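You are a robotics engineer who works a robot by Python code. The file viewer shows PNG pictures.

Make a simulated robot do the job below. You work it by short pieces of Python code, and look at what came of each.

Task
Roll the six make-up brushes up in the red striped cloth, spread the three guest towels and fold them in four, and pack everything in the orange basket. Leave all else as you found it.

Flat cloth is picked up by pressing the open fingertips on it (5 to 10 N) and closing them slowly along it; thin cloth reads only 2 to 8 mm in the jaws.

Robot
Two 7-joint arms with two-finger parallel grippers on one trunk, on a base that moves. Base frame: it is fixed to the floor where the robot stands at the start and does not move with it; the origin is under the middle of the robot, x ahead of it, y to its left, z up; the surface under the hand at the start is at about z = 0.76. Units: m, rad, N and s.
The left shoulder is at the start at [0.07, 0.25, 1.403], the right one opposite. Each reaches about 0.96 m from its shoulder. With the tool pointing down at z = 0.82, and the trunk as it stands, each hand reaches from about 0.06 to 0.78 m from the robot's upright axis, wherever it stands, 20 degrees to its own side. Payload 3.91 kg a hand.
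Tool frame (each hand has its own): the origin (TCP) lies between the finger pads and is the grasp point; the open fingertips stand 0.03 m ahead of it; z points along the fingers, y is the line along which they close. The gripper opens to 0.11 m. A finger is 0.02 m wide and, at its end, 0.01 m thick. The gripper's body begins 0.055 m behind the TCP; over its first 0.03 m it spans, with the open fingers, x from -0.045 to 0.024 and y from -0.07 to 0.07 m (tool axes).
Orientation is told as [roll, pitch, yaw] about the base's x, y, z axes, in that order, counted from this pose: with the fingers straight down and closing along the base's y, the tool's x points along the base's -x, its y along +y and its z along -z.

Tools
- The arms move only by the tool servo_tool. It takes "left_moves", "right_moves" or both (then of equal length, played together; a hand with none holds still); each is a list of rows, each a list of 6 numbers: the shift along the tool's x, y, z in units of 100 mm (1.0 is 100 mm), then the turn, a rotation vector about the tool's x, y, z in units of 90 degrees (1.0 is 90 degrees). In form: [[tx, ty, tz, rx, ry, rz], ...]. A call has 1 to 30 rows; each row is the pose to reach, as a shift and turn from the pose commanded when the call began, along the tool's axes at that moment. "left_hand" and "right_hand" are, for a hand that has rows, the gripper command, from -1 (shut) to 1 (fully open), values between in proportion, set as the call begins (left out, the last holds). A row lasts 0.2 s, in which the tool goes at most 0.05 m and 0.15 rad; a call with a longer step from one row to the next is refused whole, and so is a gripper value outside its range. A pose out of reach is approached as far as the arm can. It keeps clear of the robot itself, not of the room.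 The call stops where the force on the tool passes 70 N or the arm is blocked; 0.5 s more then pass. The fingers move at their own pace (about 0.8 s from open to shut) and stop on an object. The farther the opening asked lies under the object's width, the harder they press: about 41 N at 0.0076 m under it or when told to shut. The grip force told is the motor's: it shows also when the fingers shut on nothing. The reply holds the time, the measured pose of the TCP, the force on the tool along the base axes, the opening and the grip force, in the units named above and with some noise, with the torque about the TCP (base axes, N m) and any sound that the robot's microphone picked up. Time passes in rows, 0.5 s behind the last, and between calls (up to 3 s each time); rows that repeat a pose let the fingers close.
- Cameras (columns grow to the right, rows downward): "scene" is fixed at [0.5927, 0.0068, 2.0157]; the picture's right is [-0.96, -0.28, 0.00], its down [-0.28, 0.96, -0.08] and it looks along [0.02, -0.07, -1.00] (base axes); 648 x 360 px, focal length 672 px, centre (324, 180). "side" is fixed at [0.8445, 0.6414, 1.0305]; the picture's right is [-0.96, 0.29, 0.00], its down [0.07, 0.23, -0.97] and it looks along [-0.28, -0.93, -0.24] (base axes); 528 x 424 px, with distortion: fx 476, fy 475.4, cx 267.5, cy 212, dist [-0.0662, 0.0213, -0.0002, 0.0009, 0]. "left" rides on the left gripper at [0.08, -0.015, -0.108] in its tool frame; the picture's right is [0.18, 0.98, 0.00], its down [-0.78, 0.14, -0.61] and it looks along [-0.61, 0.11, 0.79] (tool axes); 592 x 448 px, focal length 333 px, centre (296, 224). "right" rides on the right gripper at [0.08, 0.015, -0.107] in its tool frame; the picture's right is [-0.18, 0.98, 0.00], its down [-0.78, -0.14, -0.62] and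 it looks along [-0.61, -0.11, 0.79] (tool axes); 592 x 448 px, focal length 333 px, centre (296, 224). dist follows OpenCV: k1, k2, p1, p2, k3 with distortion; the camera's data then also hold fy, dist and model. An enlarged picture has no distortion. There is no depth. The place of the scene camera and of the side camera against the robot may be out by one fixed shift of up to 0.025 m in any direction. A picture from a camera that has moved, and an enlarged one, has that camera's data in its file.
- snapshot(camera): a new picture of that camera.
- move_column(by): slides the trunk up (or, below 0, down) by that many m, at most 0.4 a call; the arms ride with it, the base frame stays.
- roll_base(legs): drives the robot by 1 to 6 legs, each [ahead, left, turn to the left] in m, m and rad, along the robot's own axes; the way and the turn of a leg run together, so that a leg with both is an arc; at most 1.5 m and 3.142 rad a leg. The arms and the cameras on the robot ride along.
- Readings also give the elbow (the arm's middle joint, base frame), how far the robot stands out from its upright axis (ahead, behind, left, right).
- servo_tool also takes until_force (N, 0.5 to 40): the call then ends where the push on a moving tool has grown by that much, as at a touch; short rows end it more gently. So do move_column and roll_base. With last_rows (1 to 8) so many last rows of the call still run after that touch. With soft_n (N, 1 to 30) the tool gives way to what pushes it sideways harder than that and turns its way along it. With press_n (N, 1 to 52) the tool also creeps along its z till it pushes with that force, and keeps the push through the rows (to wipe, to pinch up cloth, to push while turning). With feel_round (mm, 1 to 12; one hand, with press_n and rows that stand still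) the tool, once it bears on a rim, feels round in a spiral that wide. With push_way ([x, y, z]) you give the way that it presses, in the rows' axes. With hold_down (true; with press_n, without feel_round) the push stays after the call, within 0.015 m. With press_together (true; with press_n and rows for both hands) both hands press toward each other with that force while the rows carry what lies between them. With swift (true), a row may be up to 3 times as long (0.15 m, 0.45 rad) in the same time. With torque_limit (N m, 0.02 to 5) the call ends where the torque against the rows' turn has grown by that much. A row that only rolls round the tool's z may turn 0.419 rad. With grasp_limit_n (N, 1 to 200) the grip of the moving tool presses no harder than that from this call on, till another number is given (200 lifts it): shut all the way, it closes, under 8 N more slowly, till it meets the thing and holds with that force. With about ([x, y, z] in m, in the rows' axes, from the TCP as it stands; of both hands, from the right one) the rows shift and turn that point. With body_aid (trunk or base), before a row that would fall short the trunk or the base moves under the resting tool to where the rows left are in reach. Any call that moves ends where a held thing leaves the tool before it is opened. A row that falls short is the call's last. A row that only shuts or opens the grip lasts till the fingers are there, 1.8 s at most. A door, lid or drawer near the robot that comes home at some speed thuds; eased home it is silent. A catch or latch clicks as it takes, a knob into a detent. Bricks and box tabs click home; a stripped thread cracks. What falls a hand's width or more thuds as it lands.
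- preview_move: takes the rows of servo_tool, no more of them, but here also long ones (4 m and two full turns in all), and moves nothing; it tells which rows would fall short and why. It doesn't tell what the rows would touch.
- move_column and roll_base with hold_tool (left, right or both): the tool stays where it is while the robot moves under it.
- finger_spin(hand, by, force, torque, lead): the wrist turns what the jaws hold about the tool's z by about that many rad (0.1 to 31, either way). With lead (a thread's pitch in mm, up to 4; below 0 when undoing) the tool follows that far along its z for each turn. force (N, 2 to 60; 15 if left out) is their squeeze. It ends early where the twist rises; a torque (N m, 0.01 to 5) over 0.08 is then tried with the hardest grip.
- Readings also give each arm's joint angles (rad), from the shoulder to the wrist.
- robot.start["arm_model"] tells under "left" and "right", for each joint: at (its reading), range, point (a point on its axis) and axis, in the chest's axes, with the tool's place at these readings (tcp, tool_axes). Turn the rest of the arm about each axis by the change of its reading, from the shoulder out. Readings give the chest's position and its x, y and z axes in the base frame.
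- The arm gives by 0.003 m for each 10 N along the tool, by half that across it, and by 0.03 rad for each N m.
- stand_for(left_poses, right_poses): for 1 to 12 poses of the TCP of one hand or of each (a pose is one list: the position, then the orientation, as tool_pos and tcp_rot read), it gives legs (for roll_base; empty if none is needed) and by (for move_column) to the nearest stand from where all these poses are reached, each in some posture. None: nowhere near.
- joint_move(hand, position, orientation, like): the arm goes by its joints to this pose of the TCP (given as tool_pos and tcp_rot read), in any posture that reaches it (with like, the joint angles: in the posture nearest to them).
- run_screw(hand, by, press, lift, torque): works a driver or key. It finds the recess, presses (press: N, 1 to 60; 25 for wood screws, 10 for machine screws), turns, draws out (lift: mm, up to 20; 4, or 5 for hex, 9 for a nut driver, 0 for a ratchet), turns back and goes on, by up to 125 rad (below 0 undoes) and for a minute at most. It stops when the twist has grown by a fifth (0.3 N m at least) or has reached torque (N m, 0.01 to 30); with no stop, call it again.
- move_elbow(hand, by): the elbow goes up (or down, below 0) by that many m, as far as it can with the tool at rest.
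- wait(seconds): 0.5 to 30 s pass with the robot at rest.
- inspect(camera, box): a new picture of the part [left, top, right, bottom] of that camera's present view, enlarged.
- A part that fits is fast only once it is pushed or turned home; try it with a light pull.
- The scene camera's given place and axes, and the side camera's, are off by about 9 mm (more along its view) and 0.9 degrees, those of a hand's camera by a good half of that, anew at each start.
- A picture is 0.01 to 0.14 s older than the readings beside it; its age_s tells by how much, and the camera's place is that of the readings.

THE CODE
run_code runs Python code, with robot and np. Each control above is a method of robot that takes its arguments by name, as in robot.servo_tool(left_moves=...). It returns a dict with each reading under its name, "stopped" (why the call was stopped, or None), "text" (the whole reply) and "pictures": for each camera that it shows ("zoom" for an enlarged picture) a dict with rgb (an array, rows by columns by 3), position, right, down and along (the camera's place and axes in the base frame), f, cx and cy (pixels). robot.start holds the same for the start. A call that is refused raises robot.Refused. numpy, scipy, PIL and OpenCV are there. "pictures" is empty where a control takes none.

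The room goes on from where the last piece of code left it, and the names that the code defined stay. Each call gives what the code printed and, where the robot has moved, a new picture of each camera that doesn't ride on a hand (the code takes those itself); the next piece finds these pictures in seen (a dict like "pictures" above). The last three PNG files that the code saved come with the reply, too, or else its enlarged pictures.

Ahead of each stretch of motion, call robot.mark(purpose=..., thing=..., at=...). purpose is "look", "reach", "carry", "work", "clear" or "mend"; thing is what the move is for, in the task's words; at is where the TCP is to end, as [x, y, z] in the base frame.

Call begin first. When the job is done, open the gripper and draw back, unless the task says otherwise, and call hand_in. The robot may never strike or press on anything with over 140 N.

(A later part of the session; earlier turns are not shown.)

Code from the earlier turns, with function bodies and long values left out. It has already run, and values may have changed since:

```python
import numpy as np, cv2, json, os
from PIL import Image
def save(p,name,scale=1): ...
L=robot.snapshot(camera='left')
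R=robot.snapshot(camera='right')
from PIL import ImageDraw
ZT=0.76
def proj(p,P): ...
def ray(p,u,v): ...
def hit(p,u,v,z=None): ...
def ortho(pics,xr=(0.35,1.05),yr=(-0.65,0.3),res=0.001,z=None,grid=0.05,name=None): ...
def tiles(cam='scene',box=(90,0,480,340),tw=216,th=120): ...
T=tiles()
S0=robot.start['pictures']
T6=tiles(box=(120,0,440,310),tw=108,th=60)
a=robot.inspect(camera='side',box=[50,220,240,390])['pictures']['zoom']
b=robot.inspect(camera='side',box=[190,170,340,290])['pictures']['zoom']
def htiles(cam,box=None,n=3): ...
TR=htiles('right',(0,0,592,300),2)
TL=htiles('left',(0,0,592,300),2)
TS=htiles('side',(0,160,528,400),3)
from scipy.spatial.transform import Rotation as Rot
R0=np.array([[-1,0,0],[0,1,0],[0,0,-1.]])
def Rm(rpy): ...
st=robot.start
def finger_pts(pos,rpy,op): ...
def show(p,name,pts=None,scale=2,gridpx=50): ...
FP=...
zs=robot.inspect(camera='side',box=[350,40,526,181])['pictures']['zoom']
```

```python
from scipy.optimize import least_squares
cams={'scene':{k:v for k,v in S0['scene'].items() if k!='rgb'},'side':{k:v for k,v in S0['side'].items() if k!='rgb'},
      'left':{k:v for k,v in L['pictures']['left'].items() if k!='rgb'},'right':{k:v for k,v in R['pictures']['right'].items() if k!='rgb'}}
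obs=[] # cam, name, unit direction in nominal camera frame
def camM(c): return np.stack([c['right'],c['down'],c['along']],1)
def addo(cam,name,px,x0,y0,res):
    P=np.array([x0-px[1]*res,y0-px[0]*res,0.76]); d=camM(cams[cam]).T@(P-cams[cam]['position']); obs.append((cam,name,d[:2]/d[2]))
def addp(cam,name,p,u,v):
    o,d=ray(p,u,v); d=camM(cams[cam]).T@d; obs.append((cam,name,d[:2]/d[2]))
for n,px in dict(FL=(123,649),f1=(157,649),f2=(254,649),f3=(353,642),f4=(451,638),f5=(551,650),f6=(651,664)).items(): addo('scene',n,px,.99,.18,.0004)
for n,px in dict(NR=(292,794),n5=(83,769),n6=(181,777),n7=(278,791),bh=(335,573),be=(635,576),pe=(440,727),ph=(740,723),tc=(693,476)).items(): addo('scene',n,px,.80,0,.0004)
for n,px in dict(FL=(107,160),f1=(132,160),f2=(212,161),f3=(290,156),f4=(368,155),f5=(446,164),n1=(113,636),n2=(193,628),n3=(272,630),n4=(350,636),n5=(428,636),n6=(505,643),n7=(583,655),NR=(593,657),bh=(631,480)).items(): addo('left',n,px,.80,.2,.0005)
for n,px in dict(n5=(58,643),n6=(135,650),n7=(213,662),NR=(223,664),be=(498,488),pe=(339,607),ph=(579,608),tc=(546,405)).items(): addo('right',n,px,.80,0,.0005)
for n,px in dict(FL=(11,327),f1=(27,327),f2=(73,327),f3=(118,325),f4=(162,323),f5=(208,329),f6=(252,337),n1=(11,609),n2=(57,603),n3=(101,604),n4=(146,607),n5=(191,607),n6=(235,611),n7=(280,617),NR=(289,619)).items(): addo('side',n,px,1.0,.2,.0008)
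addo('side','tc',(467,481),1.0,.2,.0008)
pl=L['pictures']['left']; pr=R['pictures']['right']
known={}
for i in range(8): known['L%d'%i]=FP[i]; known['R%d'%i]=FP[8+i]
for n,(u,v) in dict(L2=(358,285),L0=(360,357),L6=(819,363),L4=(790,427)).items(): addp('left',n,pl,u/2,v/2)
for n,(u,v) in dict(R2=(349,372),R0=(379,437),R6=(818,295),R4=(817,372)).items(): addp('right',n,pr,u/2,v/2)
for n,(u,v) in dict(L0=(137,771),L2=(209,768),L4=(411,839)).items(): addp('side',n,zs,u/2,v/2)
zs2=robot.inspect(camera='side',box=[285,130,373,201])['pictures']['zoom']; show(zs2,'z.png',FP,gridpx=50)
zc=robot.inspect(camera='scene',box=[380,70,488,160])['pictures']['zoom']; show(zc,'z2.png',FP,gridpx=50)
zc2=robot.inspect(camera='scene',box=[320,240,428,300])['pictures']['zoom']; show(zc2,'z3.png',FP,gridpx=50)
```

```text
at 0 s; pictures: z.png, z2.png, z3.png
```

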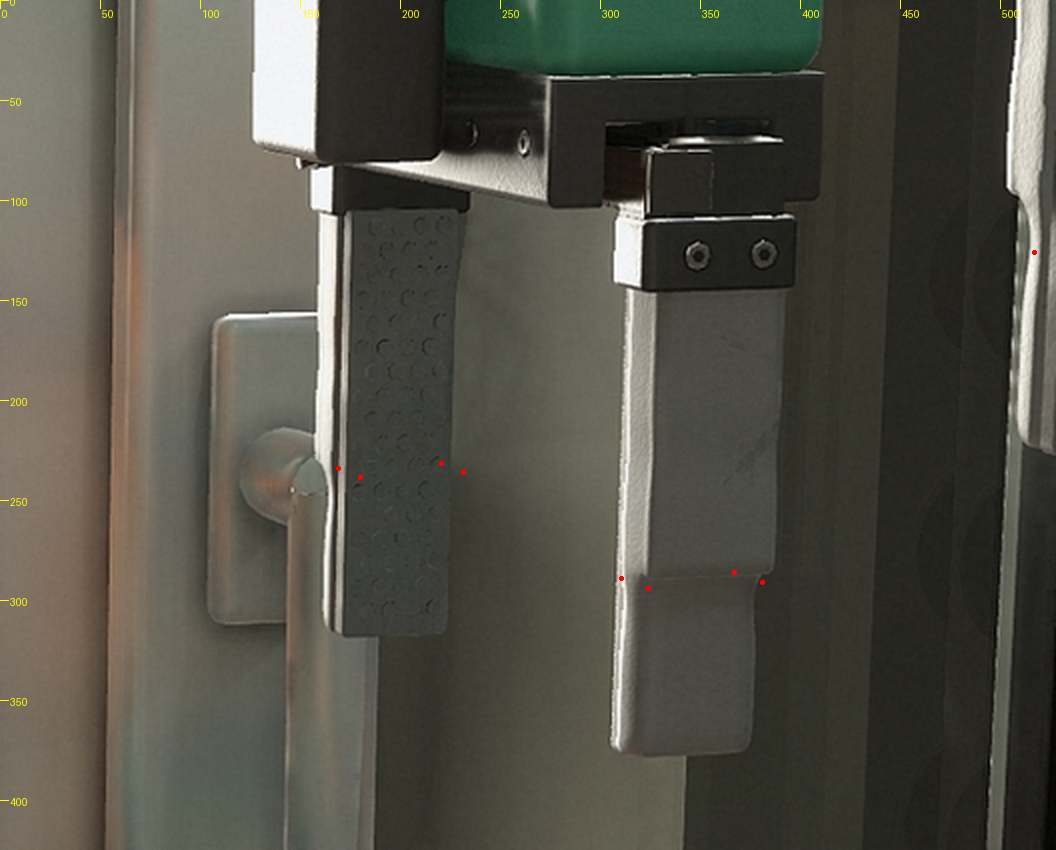

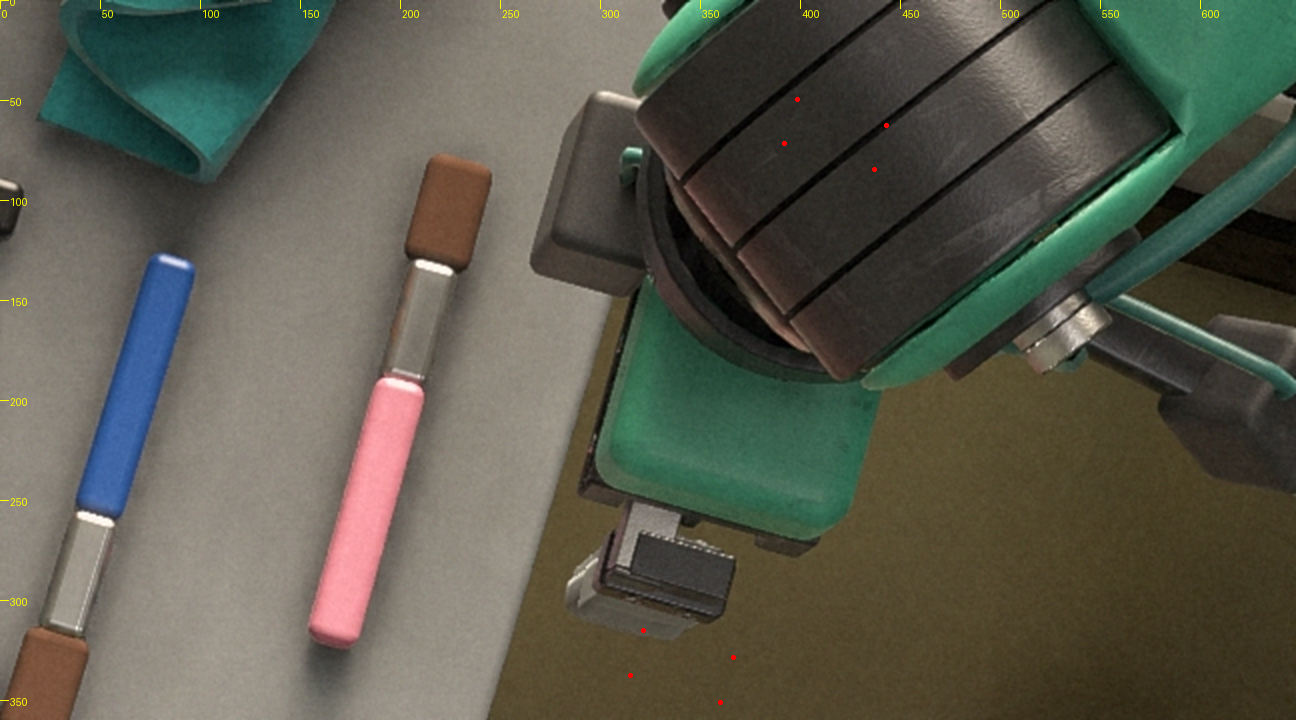

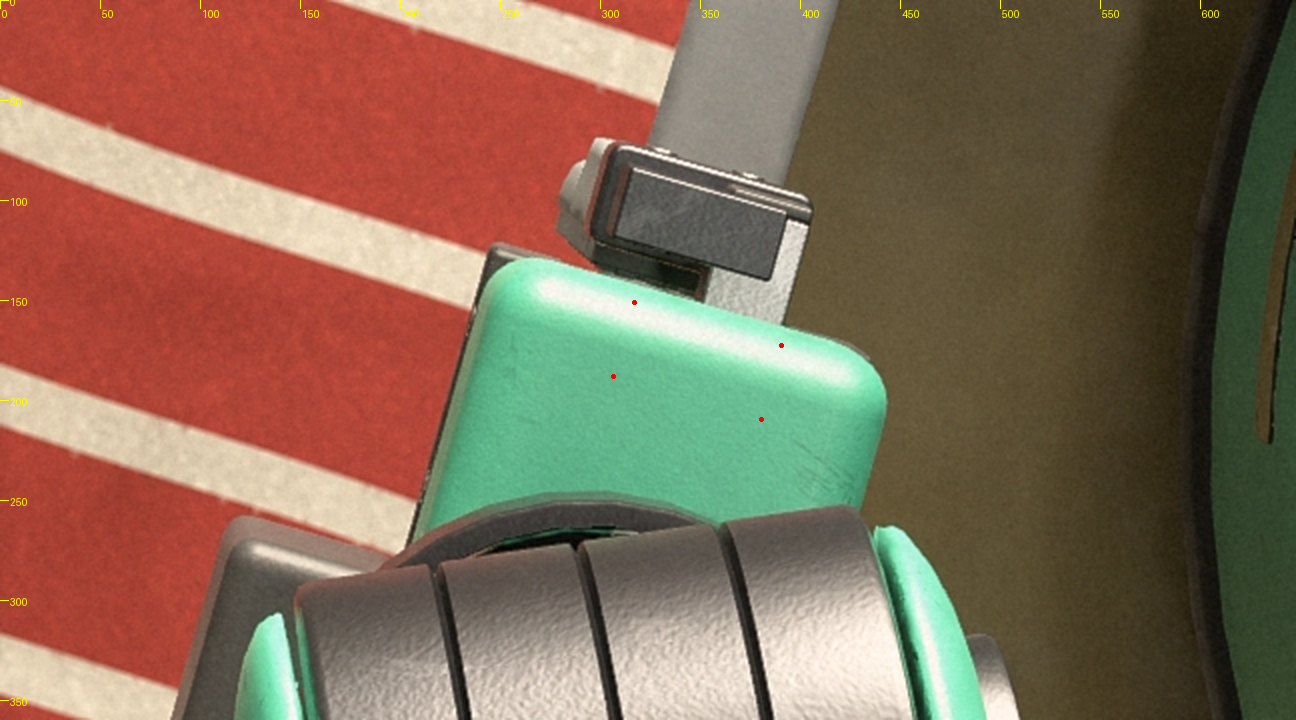

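```python
for n,(u,v) in dict(R0=(345,638),R2=(447,633),R4=(609,747),R7=(750,751)).items(): addp('side',n,zs2,u/2,v/2)
addp('scene','R5',zc,565/2,608/2); addp('scene','L0',zc2,553/2,228/2)
names=sorted({o[1] for o in obs if o[1] not in known})
zrel={n:0.001 for n in names}; zrel.update(bh=.006,be=.006,pe=.006,ph=.006,tc=.004)
cn=['scene','side','left','right']
def unpack(x):
    C={c:x[6*i:6*i+6] for i,c in enumerate(cn)}; H={'L':x[24:27],'R':x[27:30]}; zt=x[30]
    P={n:np.r_[x[31+2*i:33+2*i],zt+zrel[n]] for i,n in enumerate(names)}
    for n in known: P[n]=known[n]+H[n[0]]
    return C,H,zt,P
def res(x):
    C,H,zt,P=unpack(x); r=[]
    for cam,n,uv in obs:
        c=cams[cam]; pos=c['position']+C[cam][:3]+(H['L'] if cam=='left' else H['R'] if cam=='right' else 0)
        M=camM(c)@Rot.from_rotvec(C[cam][3:]).as_matrix(); d=M.T@(P[n]-pos)
        s=0.0006 if (n in known and cam in('left','right')) else 0.0012 if n in known else 0.0008 if zrel[n]==0.001 else 0.002
        r+=list((d[:2]/d[2]-uv)*d[2]/s)
    for c in cn:
        r+=list(C[c][:3]/(0.014 if c in('scene','side') else 0.003)); r+=list(C[c][3:]/(0.01 if c in('scene','side') else 0.006))
    r+=list(H['L']/0.002)+list(H['R']/0.002)+[(zt-0.76)/0.005]
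    return np.array(r)
x0=np.zeros(31+2*len(names)); x0[30]=.76; x0[31::2]=.6
sol=least_squares(res,x0); C,H,zt,P=unpack(sol.x)
print(sol.cost,zt,H)
for c in cn: print(c,(C[c][:3]*1000).round(1),np.degrees(C[c][3:]).round(2))
rr=res(sol.x)[:2*len(obs)].reshape(-1,2); print([(o[0],o[1],q.round(1)) for o,q in zip(obs,rr) if abs(q).max()>1.5])
print({n:P[n].round(4) for n in names})
```

```text
27.852443123136386 0.759648195790562 {'L': array([-0.00146903, -0.00345448, -0.00057947]), 'R': array([0.00209264, 0.00364788, 0.00042201])}
scene [-13.3   7.2   1.2] [-0.25  0.    0.58]
side [-17.3 -16.7   9.3] [ 0.86 -0.47 -0.06]
left [-2.8  2.5  3.2] [ 0.09 -0.51 -0.27]
right [-1.4  1.1 -0.1] [0.28 0.65 0.1 ]
[('side', 'tc', array([-2.3, -1. ])), ('left', 'L0', array([0.8, 1.5]))]
{'FL': array([0.7176, 0.1421, 0.7606]), 'NR': array([ 0.4676, -0.1032,  0.7606]), 'be': array([ 0.5525, -0.2399,  0.7656]), 'bh': array([ 0.5554, -0.1201,  0.7656]), 'f1': array([0.7176, 0.1289, 0.7606]), 'f2': array([0.7175, 0.0893, 0.7606]), 'f3': array([0.7197, 0.0499, 0.7606]), 'f4': array([0.7211, 0.0106, 0.7606]), 'f5': array([ 0.7162, -0.0291,  0.7606]), 'f6': array([ 0.7096, -0.0691,  0.7606]), 'n1': array([0.478 , 0.1394, 0.7606]), 'n2': array([0.4823, 0.0991, 0.7606]), 'n3': array([0.481 , 0.0597, 0.7606]), 'n4': array([0.478 , 0.0203, 0.7606]), 'n5': array([ 0.478 , -0.0194,  0.7606]), 'n6': array([ 0.4744, -0.0585,  0.7606]), 'n7': array([ 0.4686, -0.0979,  0.7606]), 'pe': array([ 0.4937, -0.1621,  0.7656]), 'ph': array([ 0.4937, -0.2804,  0.7656]), 'tc': array([ 0.5903, -0.2626,  0.7636])}
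at 0 s; pictures: none, as the robot has not moved
```

```python
CAL={c:C[c].copy() for c in cn}
# hand camera shifts are kept in the camera's own axes
for c in('left','right'): CAL[c][:3]=camM(cams[c]).T@C[c][:3]
def fix(p,cam):
    q=dict(p); M=np.stack([p['right'],p['down'],p['along']],1)
    q['position']=np.asarray(p['position'])+(CAL[cam][:3] if cam in('scene','side') else M@CAL[cam][:3])
    M=M@Rot.from_rotvec(CAL[cam][3:]).as_matrix(); q['right'],q['down'],q['along']=M.T
    return q
def insp(cam,box): return fix(robot.inspect(camera=cam,box=[int(b) for b in box])['pictures']['zoom'],cam)
def snap(cam): return fix(robot.snapshot(camera=cam)['pictures'][cam],cam)
def tri(*obs):
    A=np.zeros((3,3)); b=np.zeros(3); rs=[]
    for p,u,v in obs:
        o,d=ray(p,u,v); Q=np.eye(3)-np.outer(d,d); A+=Q; b+=Q@o; rs.append((o,Q))
    X=np.linalg.solve(A,b); return X.round(4), round(max(np.linalg.norm(Q@(X-o)) for o,Q in rs),4)
def top(xr=(0.43,0.98),yr=(-0.5,0.2),res=0.0007,z=None,name='top.png',zoom=3):
    zz=ZT if z is None else z
    sc=fix(S0['scene'],'scene'); uv,_=proj(sc,np.array([[x,y,zz] for x in xr for y in yr]))
    b=[max(0,uv[:,0].min()-2),max(0,uv[:,1].min()-2),min(648,uv[:,0].max()+2),min(360,uv[:,1].max()+2)]
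    ps=[fix(p,'scene') for p in tiles(box=b,tw=648//zoom,th=360//zoom)]
    ortho(ps,xr,yr,res,z=zz,name=name); return ps
ortho([fix(p,'scene') for p in T],xr=(0.43,1.0),yr=(-0.55,0.25),res=0.0006,name='top.png')
sc=snap('scene'); sd=snap('side')
show(sc,'a.png'); show(sd,'b.png')
```

```text
at 0 s; pictures: top.png, a.png, b.png
```

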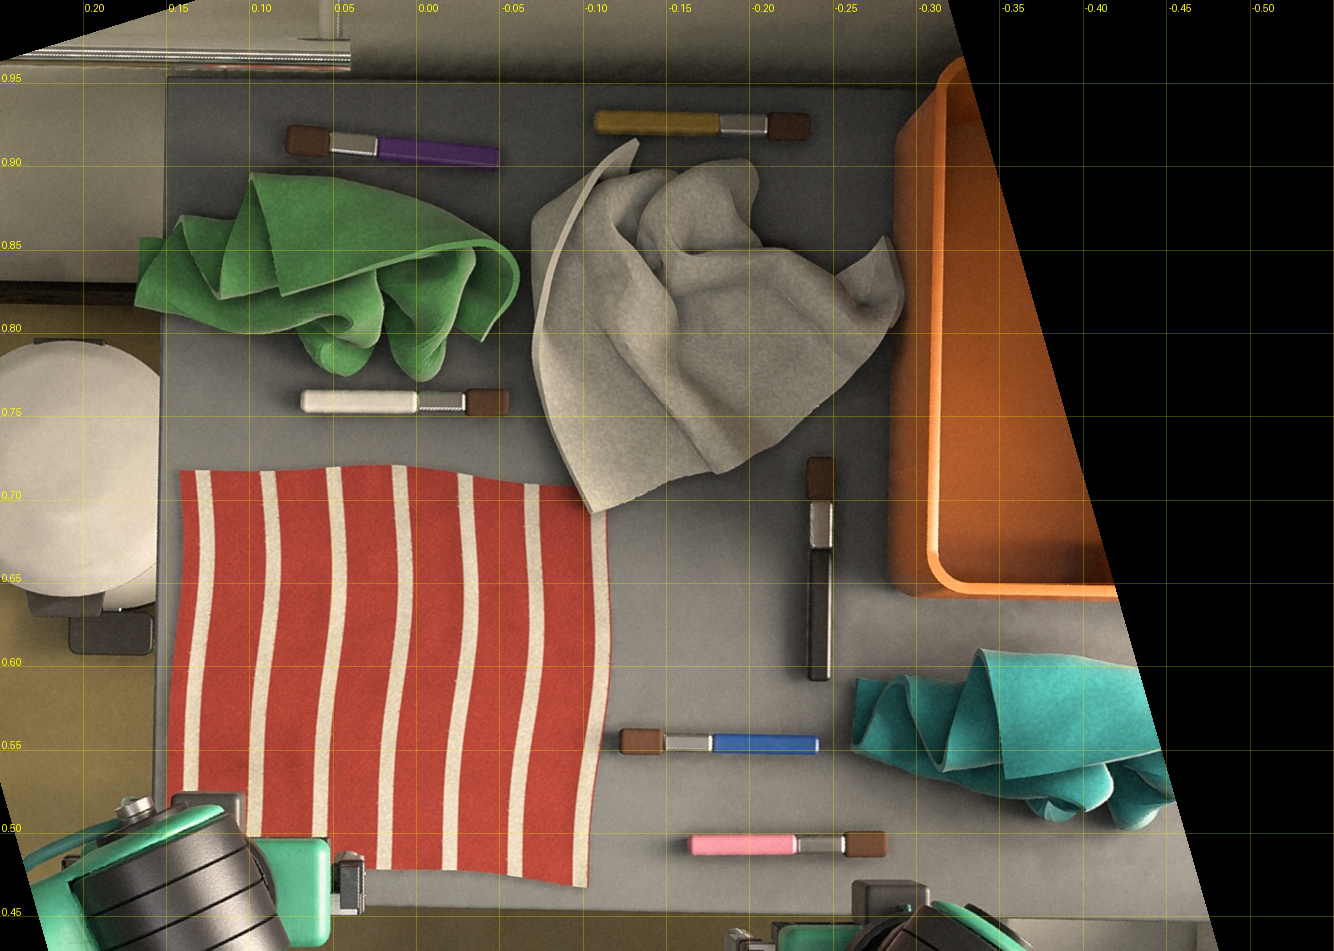

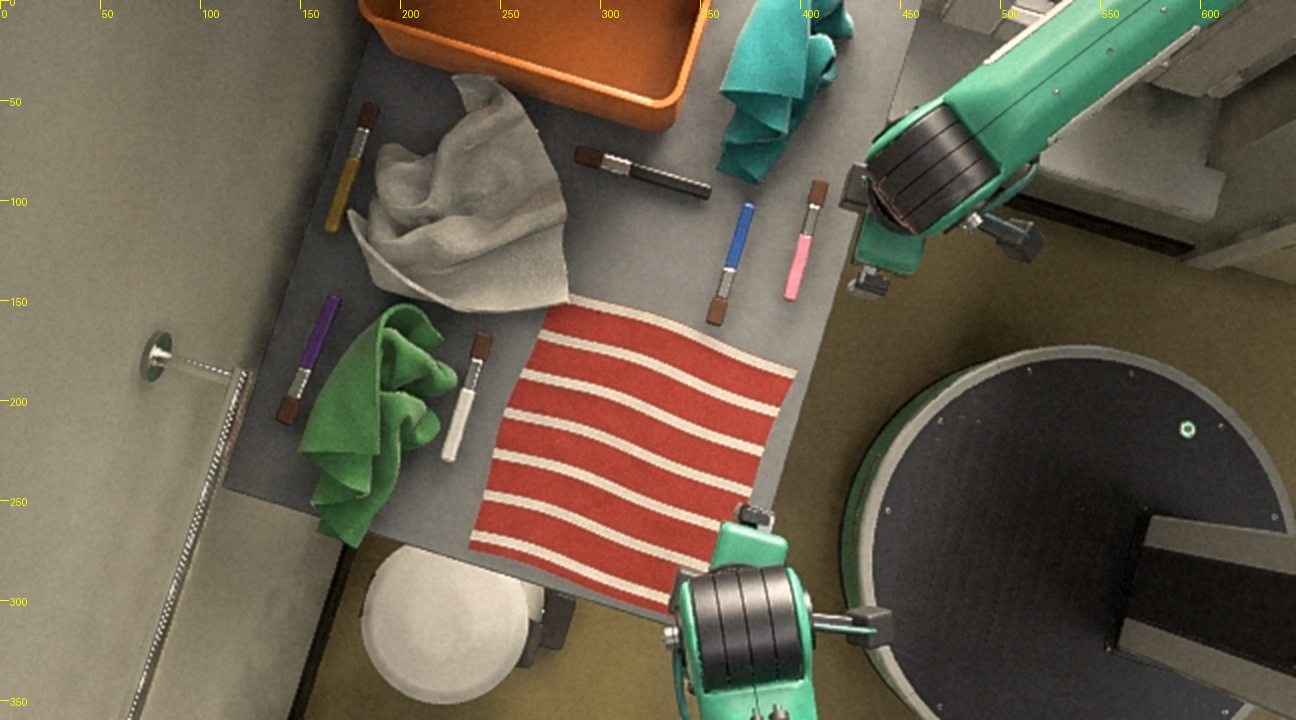

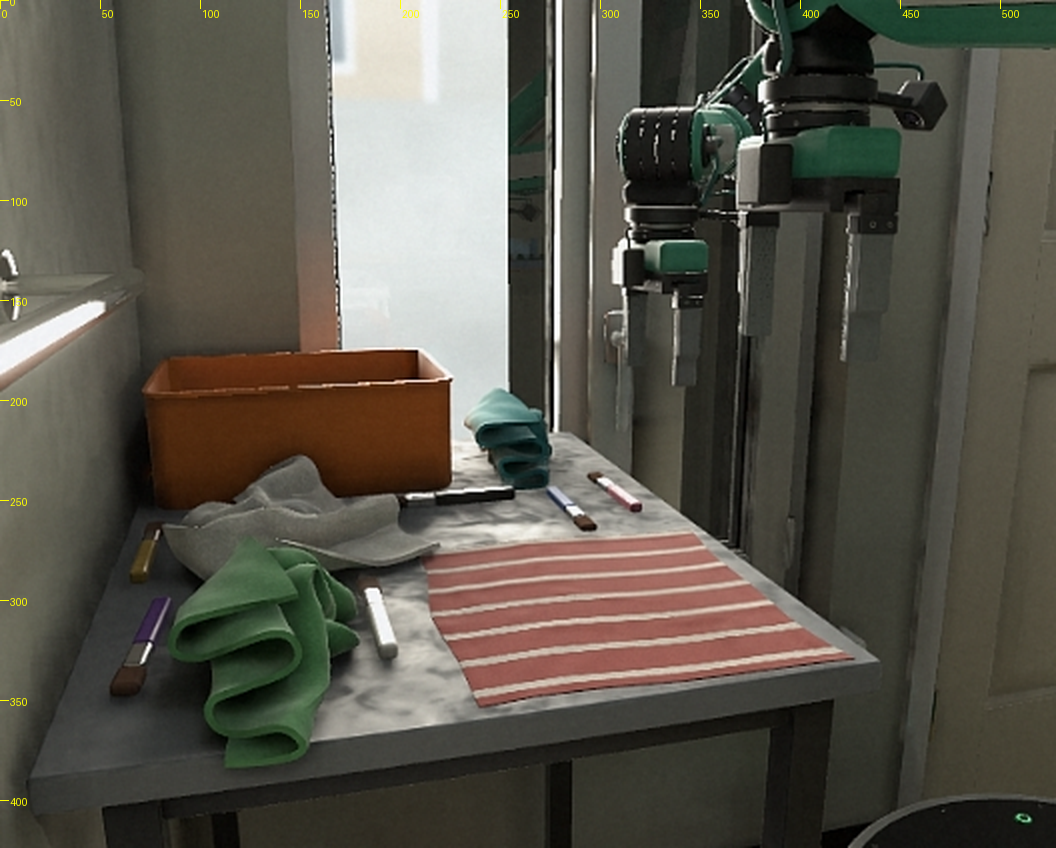

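```python
print('rail end',tri((sc,243/2,372/2),(sd,135/2,281/2)))
print('wall mount',tri((sc,153/2,356/2),(sd,6/2,285/2)))
print('basket near-left',tri((sc,672/2,105/2),(sd,450/2,379/2)))
print('basket far-left',tri((sc,360/2,12/2),(sd,145/2,392/2)))
for uv in[(419,349),(170,357)]: print(hit(sd,uv[0]/2,uv[1]/2,0.88))
print('table NR',hit(sd,571/2,433/2), 'NL',hit(sd,877/2,660/2),'FL',hit(sd,28/2,778/2))
print('leg',hit(sd,833/2,702/2,0.735))
print('grey corner near',tri((sc,569/2,302/2),(sd,439/2,543/2)),'grey far',tri((sc,349/2,211/2),(sd,164/2,526/2)))
print('green top corner',tri((sc,379/2,453/2),(sd,297/2,597/2)),'green bottom',tri((sc,317/2,530/2),(sd,226/2,765/2)))
print('base centre/edge',hit(sc,868/2,520/2,0.25),hit(sc,840/2,520/2,0.0))
for nm,kw in dict(yellow=dict(right_poses=[[0.925,-0.17,0.793,0,0,1.57]]),yellow2=dict(right_poses=[[0.925,-0.17,0.793,0,0,-1.57]]),purple=dict(left_poses=[[0.91,0.01,0.793,0,0,-1.57]]),purple2=dict(left_poses=[[0.91,0.01,0.793,0,0,1.57]])).items():
    print(nm,robot.stand_for(**kw)['text'])
```

```text
rail end (array([0.8929, 0.037 , 0.9998]), np.float64(0.0002))
wall mount (array([0.961 , 0.0439, 1.0005]), np.float64(0.0011))
basket near-left (array([ 0.6442, -0.2832,  0.8741]), np.float64(0.0007))
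basket far-left (array([ 0.9274, -0.2871,  0.8763]), np.float64(0.0013))
[ 0.64621415 -0.45454479  0.88      ]
[ 0.92061992 -0.47936163  0.88      ]
table NR [ 0.45037001 -0.4851016   0.76      ] NL [0.46299785 0.16014112 0.76      ] FL [0.95501756 0.15086218 0.76      ]
leg [0.49259891 0.15931808 0.735     ]
grey corner near (array([ 0.6918, -0.1041,  0.7708]), np.float64(0.0012)) grey far (array([ 0.9058, -0.1264,  0.7986]), np.float64(0.0004))
green top corner (array([0.813 , 0.0771, 0.8123]), np.float64(0.0005)) green bottom (array([0.8575, 0.1642, 0.7598]), np.float64(0.0))
base centre/edge [0.28145048 0.01481953 0.25      ] [0.27945023 0.02640783 0.        ]
yellow legs: [[0.225, -0.075, 0.0], [0.0, 0.0, 0.262]]
by: -0.2
yellow2 legs: [[0.225, -0.075, 0.0], [0.0, 0.0, 0.262]]
by: -0.2
purple legs: [[0.225, -0.075, 0.0], [0.0, 0.0, -0.262]]
by: -0.2
purple2 legs: [[0.225, -0.075, 0.0], [0.0, 0.0, -0.262]]
by: -0.2
at 0 s; pictures: scene, side
```

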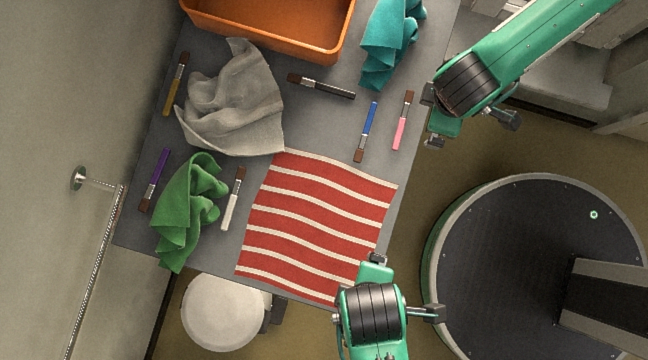

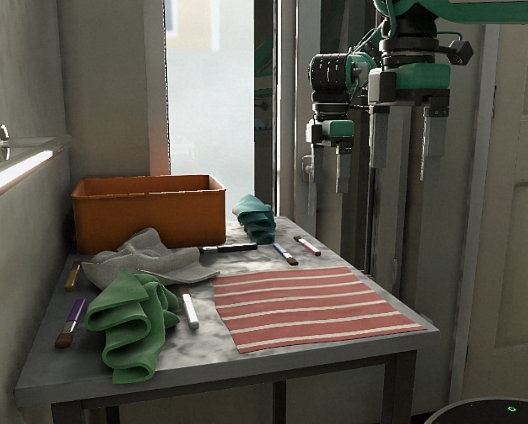

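```python
pl=fix(L['pictures']['left'],'left'); pr=fix(R['pictures']['right'],'right')
print('skirting scene',hit(sc,1190/2,256/2,0),hit(sc,1050/2,214/2,0))
print('skirting right cam',hit(pr,440/2,228/2,0),hit(pr,365/2,5/2,0))
print('right leg foot',hit(pr,464/2,85/2,0),'left leg foot',hit(pr,862/2,8/2,0))
print('sill corner',tri((sc,1224/2,176/2),(pr,300/2,0)))
for zz in(0.5,0.6,0.7,0.8,0.9): print(zz,hit(sc,1224/2,176/2,zz).round(3),hit(sc,1060/2,135/2,zz).round(3),hit(pr,300/2,0,zz).round(3),hit(pr,360/2,160/2,zz).round(3))
for zz in(0.5,0.7,0.85): print('white thing',hit(pl,912/2,125/2,zz).round(3),hit(pl,1180/2,310/2,zz).round(3))
print('white thing foot',hit(pl,797/2,385/2,0).round(3))
# gripper body half length
for u,v in[(157,492),(1018,600)]:
    o,d=ray(pl,u/2,v/2); print(o+d*((0.9841+0.055)-o[2])/d[2])
a=insp('side',[270,225,335,277]); b=insp('side',[45,285,110,355]); c=insp('scene',[432,0,648,130])
Image.fromarray(np.hstack([a['rgb'],b['rgb']])).resize((1584,637),Image.LANCZOS).save('z.png'); show(c,'z2.png')
print(a['f'],b['f'])
d=insp('side',[230,0,528,300]); show(d,'z3.png')
```

```text
skirting scene [-0.12453177 -0.50192968  0.        ] [ 0.09540444 -0.50592785  0.        ]
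skirting right cam [ 0.67130035 -0.50591546  0.        ] [ 0.38106569 -0.50985201  0.        ]
right leg foot [ 0.49046757 -0.41280494  0.        ] left leg foot [0.49707163 0.1121927  0.        ]
sill corner (array([ 0.3567, -0.1446,  1.3642]), np.float64(0.0493))
0.5 [ 0.035 -0.474  0.5  ] [ 0.228 -0.469  0.5  ] [ 0.362 -0.407  0.5  ] [ 0.46  -0.406  0.5  ]
0.6 [ 0.071 -0.442  0.6  ] [ 0.251 -0.437  0.6  ] [ 0.362 -0.37   0.6  ] [ 0.441 -0.37   0.6  ]
0.7 [ 0.107 -0.41   0.7  ] [ 0.274 -0.405  0.7  ] [ 0.362 -0.334  0.7  ] [ 0.422 -0.334  0.7  ]
0.8 [ 0.143 -0.378  0.8  ] [ 0.297 -0.373  0.8  ] [ 0.362 -0.298  0.8  ] [ 0.403 -0.298  0.8  ]
0.9 [ 0.179 -0.345  0.9  ] [ 0.32  -0.341  0.9  ] [ 0.362 -0.261  0.9  ] [ 0.384 -0.261  0.9  ]
white thing [0.49  0.364 0.5  ] [0.596 0.696 0.5  ]
white thing [0.463 0.271 0.7  ] [0.534 0.492 0.7  ]
white thing [0.444 0.202 0.85 ] [0.488 0.339 0.85 ]
white thing foot [1.026 0.595 0.   ]
[0.47049387 0.04716111 1.0391    ]
[0.46932883 0.15441435 1.0391    ]
3857.5 2795.7
at 0 s; pictures: z.png, z2.png, z3.png
```

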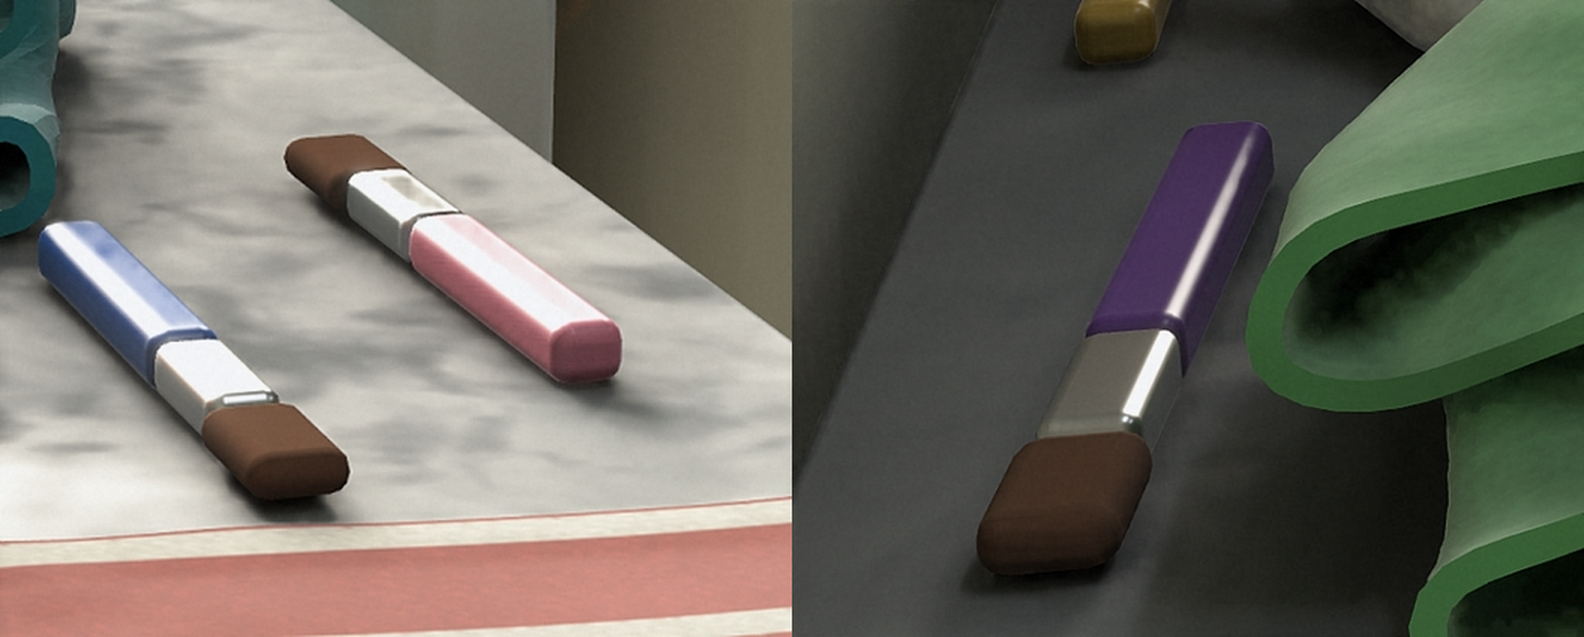

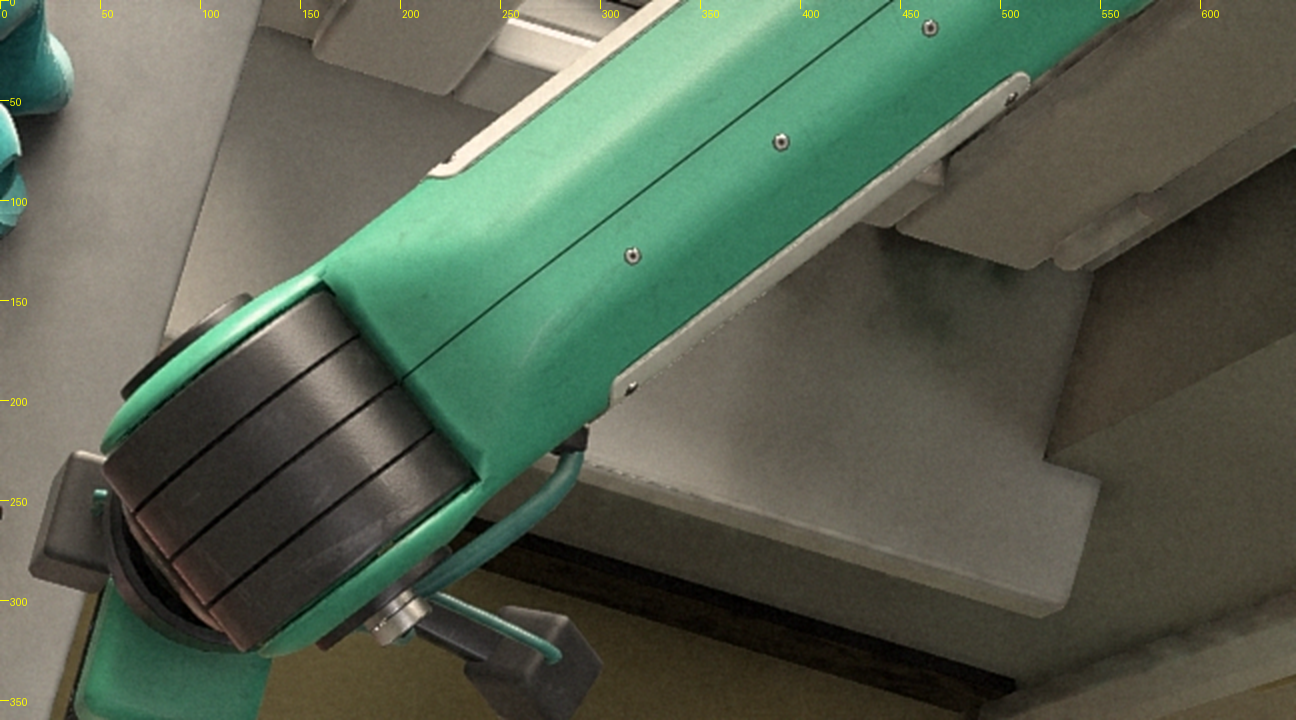

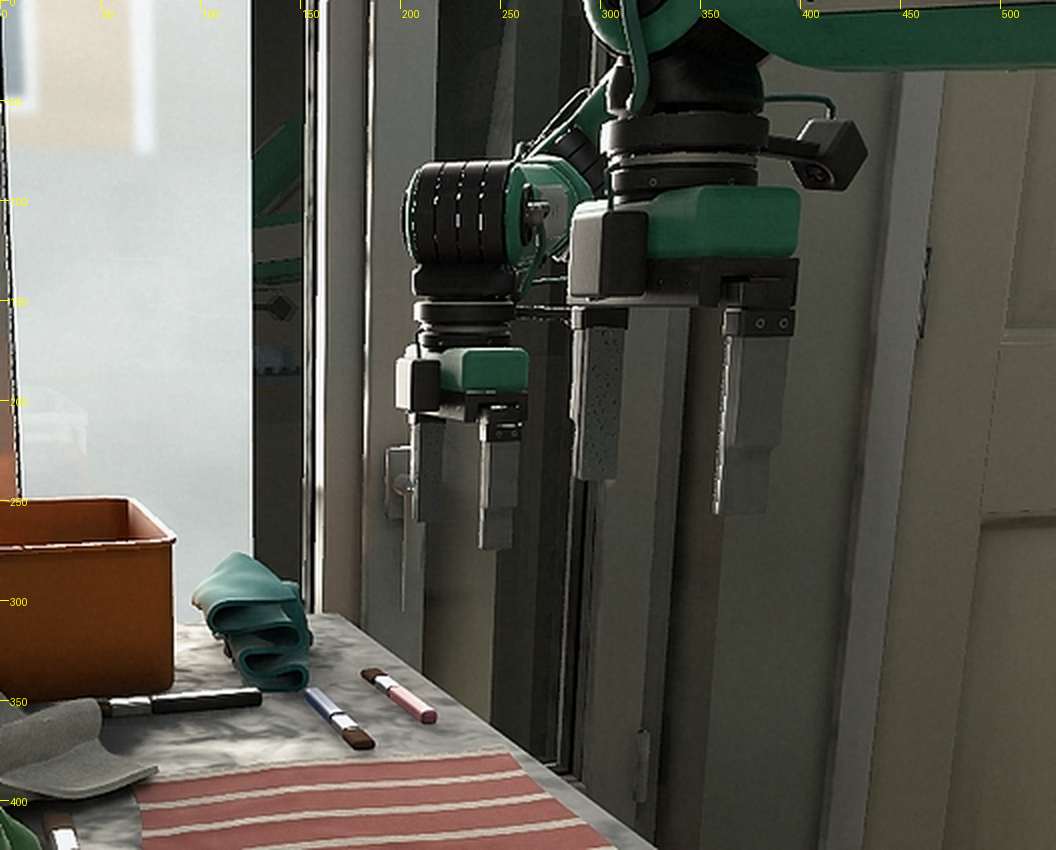

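```python
def hity(p,u,v,y):
    o,d=ray(p,u,v); return o+d*(y-o[1])/d[1]
q=hity(c,1045/2,460/2,-0.52); print('recess corner',q); print('frame corner',hit(c,1095/2,272/2,q[2]),'sill front',hit(c,1065/2,597/2,q[2]), 'mullion',hit(c,315/2,55/2,q[2]),hit(c,455/2,95/2,q[2]),hit(c,250/2,28/2,q[2]))
for y in(-0.55,-0.6,-0.65): print('handle',hity(d,400/2,485/2,y).round(3),'recess edge',hity(d,660/2,700/2,y).round(3))
AM=robot.start['arm_model']
def fk(hand,q,chest_p,chest_R):
    m=AM[hand]; Rr=np.eye(3); t=np.zeros(3); pts=[]
    for i in range(7):
        p=np.array(m['point'][i]); a=np.array(m['axis'][i]); a=a/np.linalg.norm(a)
        pts.append(Rr@p+t)
        Ri=Rot.from_rotvec(a*(q[i]-m['at'][i])).as_matrix()
        t=t+Rr@(p-Ri@p); Rr=Rr@Ri
    tcp=Rr@np.array(m['tcp'])+t; TA=Rr@np.array(m['tool_axes']).T
    return chest_p+chest_R@tcp, chest_R@TA, np.array([chest_p+chest_R@p for p in pts])
cp=np.array(st['chest position']); cR=np.array(st['chest axes']).T
for h in('left','right'): print(fk(h,st[h+'_joint angles'],cp,cR))
print(robot.preview_move(right_moves=[[-2.0,0.5,0.5,0,0,1.0]]))
print(robot.preview_move(right_moves=[[-2.0,0.5,0.5,0,0,-1.0]])['text'])
print(robot.preview_move(left_moves=[[-2.0,-0.5,1.5,0,0,1.0]])['text'])
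print(robot.preview_move(left_moves=[[-2.0,-0.5,1.5,0,0,-1.0]])['text'])
```

```text
recess corner [ 0.01578598 -0.52        0.37502424]
frame corner [ 0.01524287 -0.60900978  0.37502424] sill front [-0.00800247 -0.46244903  0.37502424] mullion [ 0.37743955 -0.60903986  0.37502424] [ 0.31206975 -0.6085676   0.37502424] [ 0.40883818 -0.61300737  0.37502424]
handle [ 0.367 -0.55   0.867] recess edge [ 0.066 -0.55   0.625]
handle [ 0.348 -0.6    0.86 ] recess edge [ 0.033 -0.6    0.607]
handle [ 0.328 -0.65   0.853] recess edge [ 0.001 -0.65   0.589]
(array([0.4906775 , 0.10099691, 0.98623978]), array([[-1.00002489, -0.00632935,  0.00365194],
       [-0.00632935,  0.99999956,  0.00126486],
       [-0.00365428,  0.00118773, -1.00002483]]), array([[0.0702016 , 0.17429975, 1.40337795],
       [0.0702013 , 0.2498998 , 1.40331575],
       [0.14232252, 0.30875183, 1.32760697],
       [0.3223943 , 0.43013396, 1.14969017],
       [0.38599377, 0.32833312, 1.1496866 ],
       [0.48997062, 0.10072759, 1.17624454],
       [0.49016998, 0.10084765, 1.1212432 ]]))
(array([ 0.44107385, -0.23566018,  0.90883194]), array([[-1.00001439,  0.00280518,  0.00181936],
       [ 0.00282267,  1.0000014 , -0.00471873],
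       [-0.00181941, -0.00472608, -1.00001698]]), array([[ 0.07020192, -0.1745003 ,  1.40330355],
       [ 0.07020218, -0.25010035,  1.40336575],
       [ 0.10710227, -0.33472931,  1.32660072],
       [ 0.20822237, -0.52000031,  1.14160733],
       [ 0.2898718 , -0.4351143 ,  1.11837611],
       [ 0.44074018, -0.23473263,  1.09883515],
       [ 0.44087624, -0.23501166,  1.0438341 ]]))
{'stopped': None, 'text': 'every row is in reach', 'every row is in reach': '', 'pictures': {}}
right hand would fall short: row 1 (row 1: joint 7 at its end (1 is at the shoulder); short by 0.083 m and 0.611 rad; another posture of the arm reaches the last pose; with body_aid the robot looks for a place from which the rows are in reach)
every row is in reach
every row is in reach
at 0 s; pictures: scene, side
```

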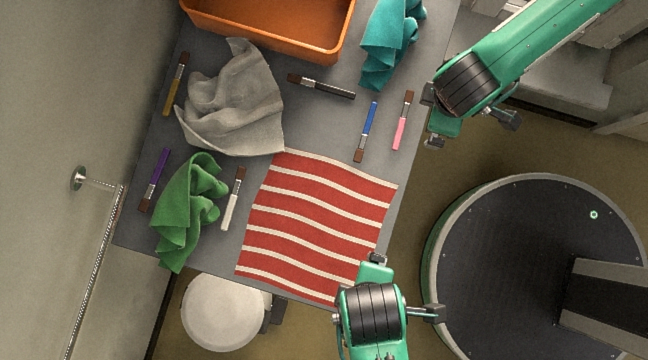

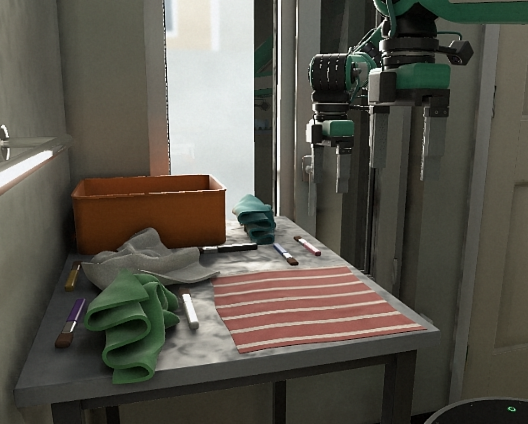

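```python
T6f=[fix(p,'scene') for p in T6]
raw=ortho(T6f,xr=(0.45,0.96),yr=(-0.32,0.16),res=0.0004,z=0.768,name='top.png',grid=0.02)

def unit(v): v=np.asarray(v,float); return v/np.linalg.norm(v)
def rx(a): return Rot.from_euler('x',a,degrees=True).as_matrix()
def ry(a): return Rot.from_euler('y',a,degrees=True).as_matrix()
def rz(a): return Rot.from_euler('z',a,degrees=True).as_matrix()
def ori(yaw=0,back=0,left=0):
    "tool down, turned by yaw; then its body leans toward the robot by back and to the left by left (degrees)"
    return rx(-left)@ry(-back)@rz(yaw)@R0
def rpy(Rr): return Rot.from_matrix(Rr@R0.T).as_euler('xyz')
def gv(w): return float(np.clip(w/0.055-1,-1,1))
last=robot.start
CMD={}
def meas(h): return np.array(last[h+'_tool_pos']),Rm(last[h+'_tcp_rot'])
def sync(h): CMD[h]=meas(h)
for h in('left','right'): sync(h)
def report(r,hands=('left','right')):
    s='t %.1f stopped: %s'%(r['t'],r['stopped'])
    for h in hands:
        s+='\n %s p %s rpy %s F %s op %.4f g %.0f elb %s q %s'%(h[0],np.round(r[h+'_tool_pos'],4).tolist(),np.degrees(r[h+'_tcp_rot']).round(1).tolist(),r[h+'_contact_force'],r[h+'_opening'],r[h+'_finger_force'],np.round(r[h+'_elbow'],2).tolist(),np.round(r[h+'_joint angles'],2).tolist())
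    known_keys=set(robot.start.keys())
    ex={k:v for k,v in r.items() if k not in known_keys}
    if ex: s+='\n extra %s'%ex
    print(s)
def dense(start,wps,rnd=0.03):
    "polyline with rounded corners; returns positions, rotations, and speed caps"
    Ps=[np.asarray(start[0],float)]+[np.asarray(w[0],float) for w in wps]; Rs=[start[1]]+[w[1] for w in wps]
    caps=[(w[2] if len(w)>2 else 1.0) for w in wps]
    P=[Ps[0]];Q=[Rot.from_matrix(Rs[0]).as_quat()];K=[caps[0]];S=[0.]
    for i in range(len(wps)):
        rv=Rot.from_matrix(Rs[i].T@Rs[i+1]).as_rotvec(); Ld=max(np.linalg.norm(Ps[i+1]-Ps[i]),np.linalg.norm(rv)*0.1,1e-4); n=max(2,int(Ld/0.001))
        for t in np.linspace(0,1,n+1)[1:]:
            P.append(Ps[i]+t*(Ps[i+1]-Ps[i])); q=Rot.from_matrix(Rs[i]@Rot.from_rotvec(rv*t).as_matrix()).as_quat()
            Q.append(q if q@Q[-1]>0 else -q); K.append(caps[i])
    P=np.array(P);Q=np.array(Q);K=np.array(K); n=len(P); w=int(rnd/0.001)
    if w>0 and len(wps)>1:
        P2=P.copy();Q2=Q.copy()
        for i in range(n):
            k=min(w,i,n-1-i); P2[i]=P[i-k:i+k+1].mean(0); Q2[i]=Q[i-k:i+k+1].mean(0)
        P,Q=P2,Q2/np.linalg.norm(Q2,axis=1)[:,None]
    return P,Q,K
def timed(start,wps,v=0.045,rnd=0.03,n=None,acc=0.02):
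    P,Q,K=dense(start,wps,rnd); Rr=Rot.from_quat(Q)
    ds=np.maximum(np.linalg.norm(np.diff(P,axis=0),axis=1),(Rr[:-1].inv()*Rr[1:]).magnitude()/0.14*0.046)+1e-9
    s=np.r_[0,np.cumsum(ds)]; vel=np.minimum(v,0.046*K); vel[0]=vel[-1]=0.004
    for i in range(1,len(s)): vel[i]=min(vel[i],np.sqrt(vel[i-1]**2+2*acc*ds[i-1]))
    for i in range(len(s)-2,-1,-1): vel[i]=min(vel[i],np.sqrt(vel[i+1]**2+2*acc*ds[i]))
    t=np.r_[0,np.cumsum(ds/(0.5*(vel[1:]+vel[:-1])))]
    N=max(1,int(np.ceil(t[-1]))); N=max(N,n or 0)
    idx=np.interp(np.linspace(0,t[-1],N+1)[1:],t,np.arange(len(t))); out=[]
    for f in idx:
        i=min(int(f),len(t)-2); a=f-i; q=Q[i]*(1-a)+Q[i+1]*a
        out.append((P[i]*(1-a)+P[i+1]*a,Rot.from_quat(q/np.linalg.norm(q)).as_matrix()))
    return out
def rows_of(h,poses):
    p0,Rr=CMD[h]
    return [np.r_[Rr.T@(p-p0)/0.1,Rot.from_matrix(Rr.T@Rk).as_rotvec()/(np.pi/2)].round(5).tolist() for p,Rk in poses]
def plan(left=None,right=None,v=0.045,rnd=0.03,pre=0,post=0,lag=None,together=True,acc=0.02):
    W={h:w for h,w in(('left',left),('right',right)) if w is not None}
    seq={h:(timed(CMD[h],w,v,rnd,acc=acc) if len(w) else [CMD[h]]) for h,w in W.items()}
    if together and not lag:
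        N=max(len(s) for s in seq.values()); seq={h:(timed(CMD[h],w,v,rnd,N,acc=acc) if len(w) else [CMD[h]]*N) for h,w in W.items()}
    for h in seq: seq[h]=[CMD[h]]*(pre+(lag or {}).get(h,0))+seq[h]
    N=max(len(s) for s in seq.values())+post
    return {h:s+[s[-1]]*(N-len(s)) for h,s in seq.items()}
def preview(seq):
    N=len(next(iter(seq.values()))); idx=np.unique(np.linspace(0,N-1,min(N,30)).round().astype(int))
    return robot.preview_move(**{h+'_moves':rows_of(h,[s[i] for i in idx]) for h,s in seq.items()})['text']
def play(seq,lg=None,rg=None,quiet=False,**kw):
    global last
    N=len(next(iter(seq.values()))); nch=int(np.ceil(N/30)); cuts=np.linspace(0,N,nch+1).round().astype(int)
    for a,b in zip(cuts[:-1],cuts[1:]):
        args={h+'_moves':rows_of(h,s[a:b]) for h,s in seq.items()}
        if a==0:
            if lg is not None: args['left_hand']=gv(lg)
            if rg is not None: args['right_hand']=gv(rg)
        last=r=robot.servo_tool(**args,**kw); bad=False
        for h,s in seq.items():
            p,Rr=meas(h); e=p-s[b-1][0]; ea=Rot.from_matrix(Rr@s[b-1][1].T).as_rotvec()
            if r['stopped'] or 'press_n' in kw or 'soft_n' in kw or np.linalg.norm(e)>0.006 or np.linalg.norm(ea)>0.04:
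                sync(h); bad=bad or bool(r['stopped']) or ('press_n' not in kw and 'soft_n' not in kw)
            else: CMD[h]=s[b-1]
            if not quiet: print('  err',h[0],(e*1000).round(1),np.degrees(ea).round(2))
        if bad: break
    if not quiet or bad: report(r,tuple(seq))
    return r
def go(left=None,right=None,lg=None,rg=None,v=0.045,rnd=0.03,pre=0,post=0,lag=None,together=True,check=True,quiet=False,acc=0.02,**kw):
    seq=plan(left,right,v,rnd,pre,post,lag,together,acc)
    if check:
        tx=preview(seq)
        if 'every row is in reach' not in tx: raise RuntimeError(tx)
    return play(seq,lg,rg,quiet,**kw)
def grip(lg=None,rg=None,n=1,**kw):
    seq={h:[CMD[h]]*n for h,g in(('left',lg),('right',rg)) if g is not None}
    return play(seq,lg,rg,**kw)
def mark(purpose,thing,at): robot.mark(purpose=purpose,thing=thing,at=[float(x) for x in at])
def other(name,**kw):
    global last
    last=r=getattr(robot,name)(**kw)
    for h in('left','right'): sync(h)
    report(r); print(' base',r['robot x, y, heading'],'out',r['stands out'],'chest',r['chest position']); return r
def tcp(tip,Rr): return np.asarray(tip,float)-0.03*Rr[:,2]
print(ori(90,15)[:,2],ori(90,0,15)[:,2],ori(90)[:,0])
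```

```text
[ 0.25881905  0.         -0.96592583] [ 0.         -0.25881905 -0.96592583] [-2.22044605e-16 -1.00000000e+00  0.00000000e+00]
at 0 s; pictures: top.png
```

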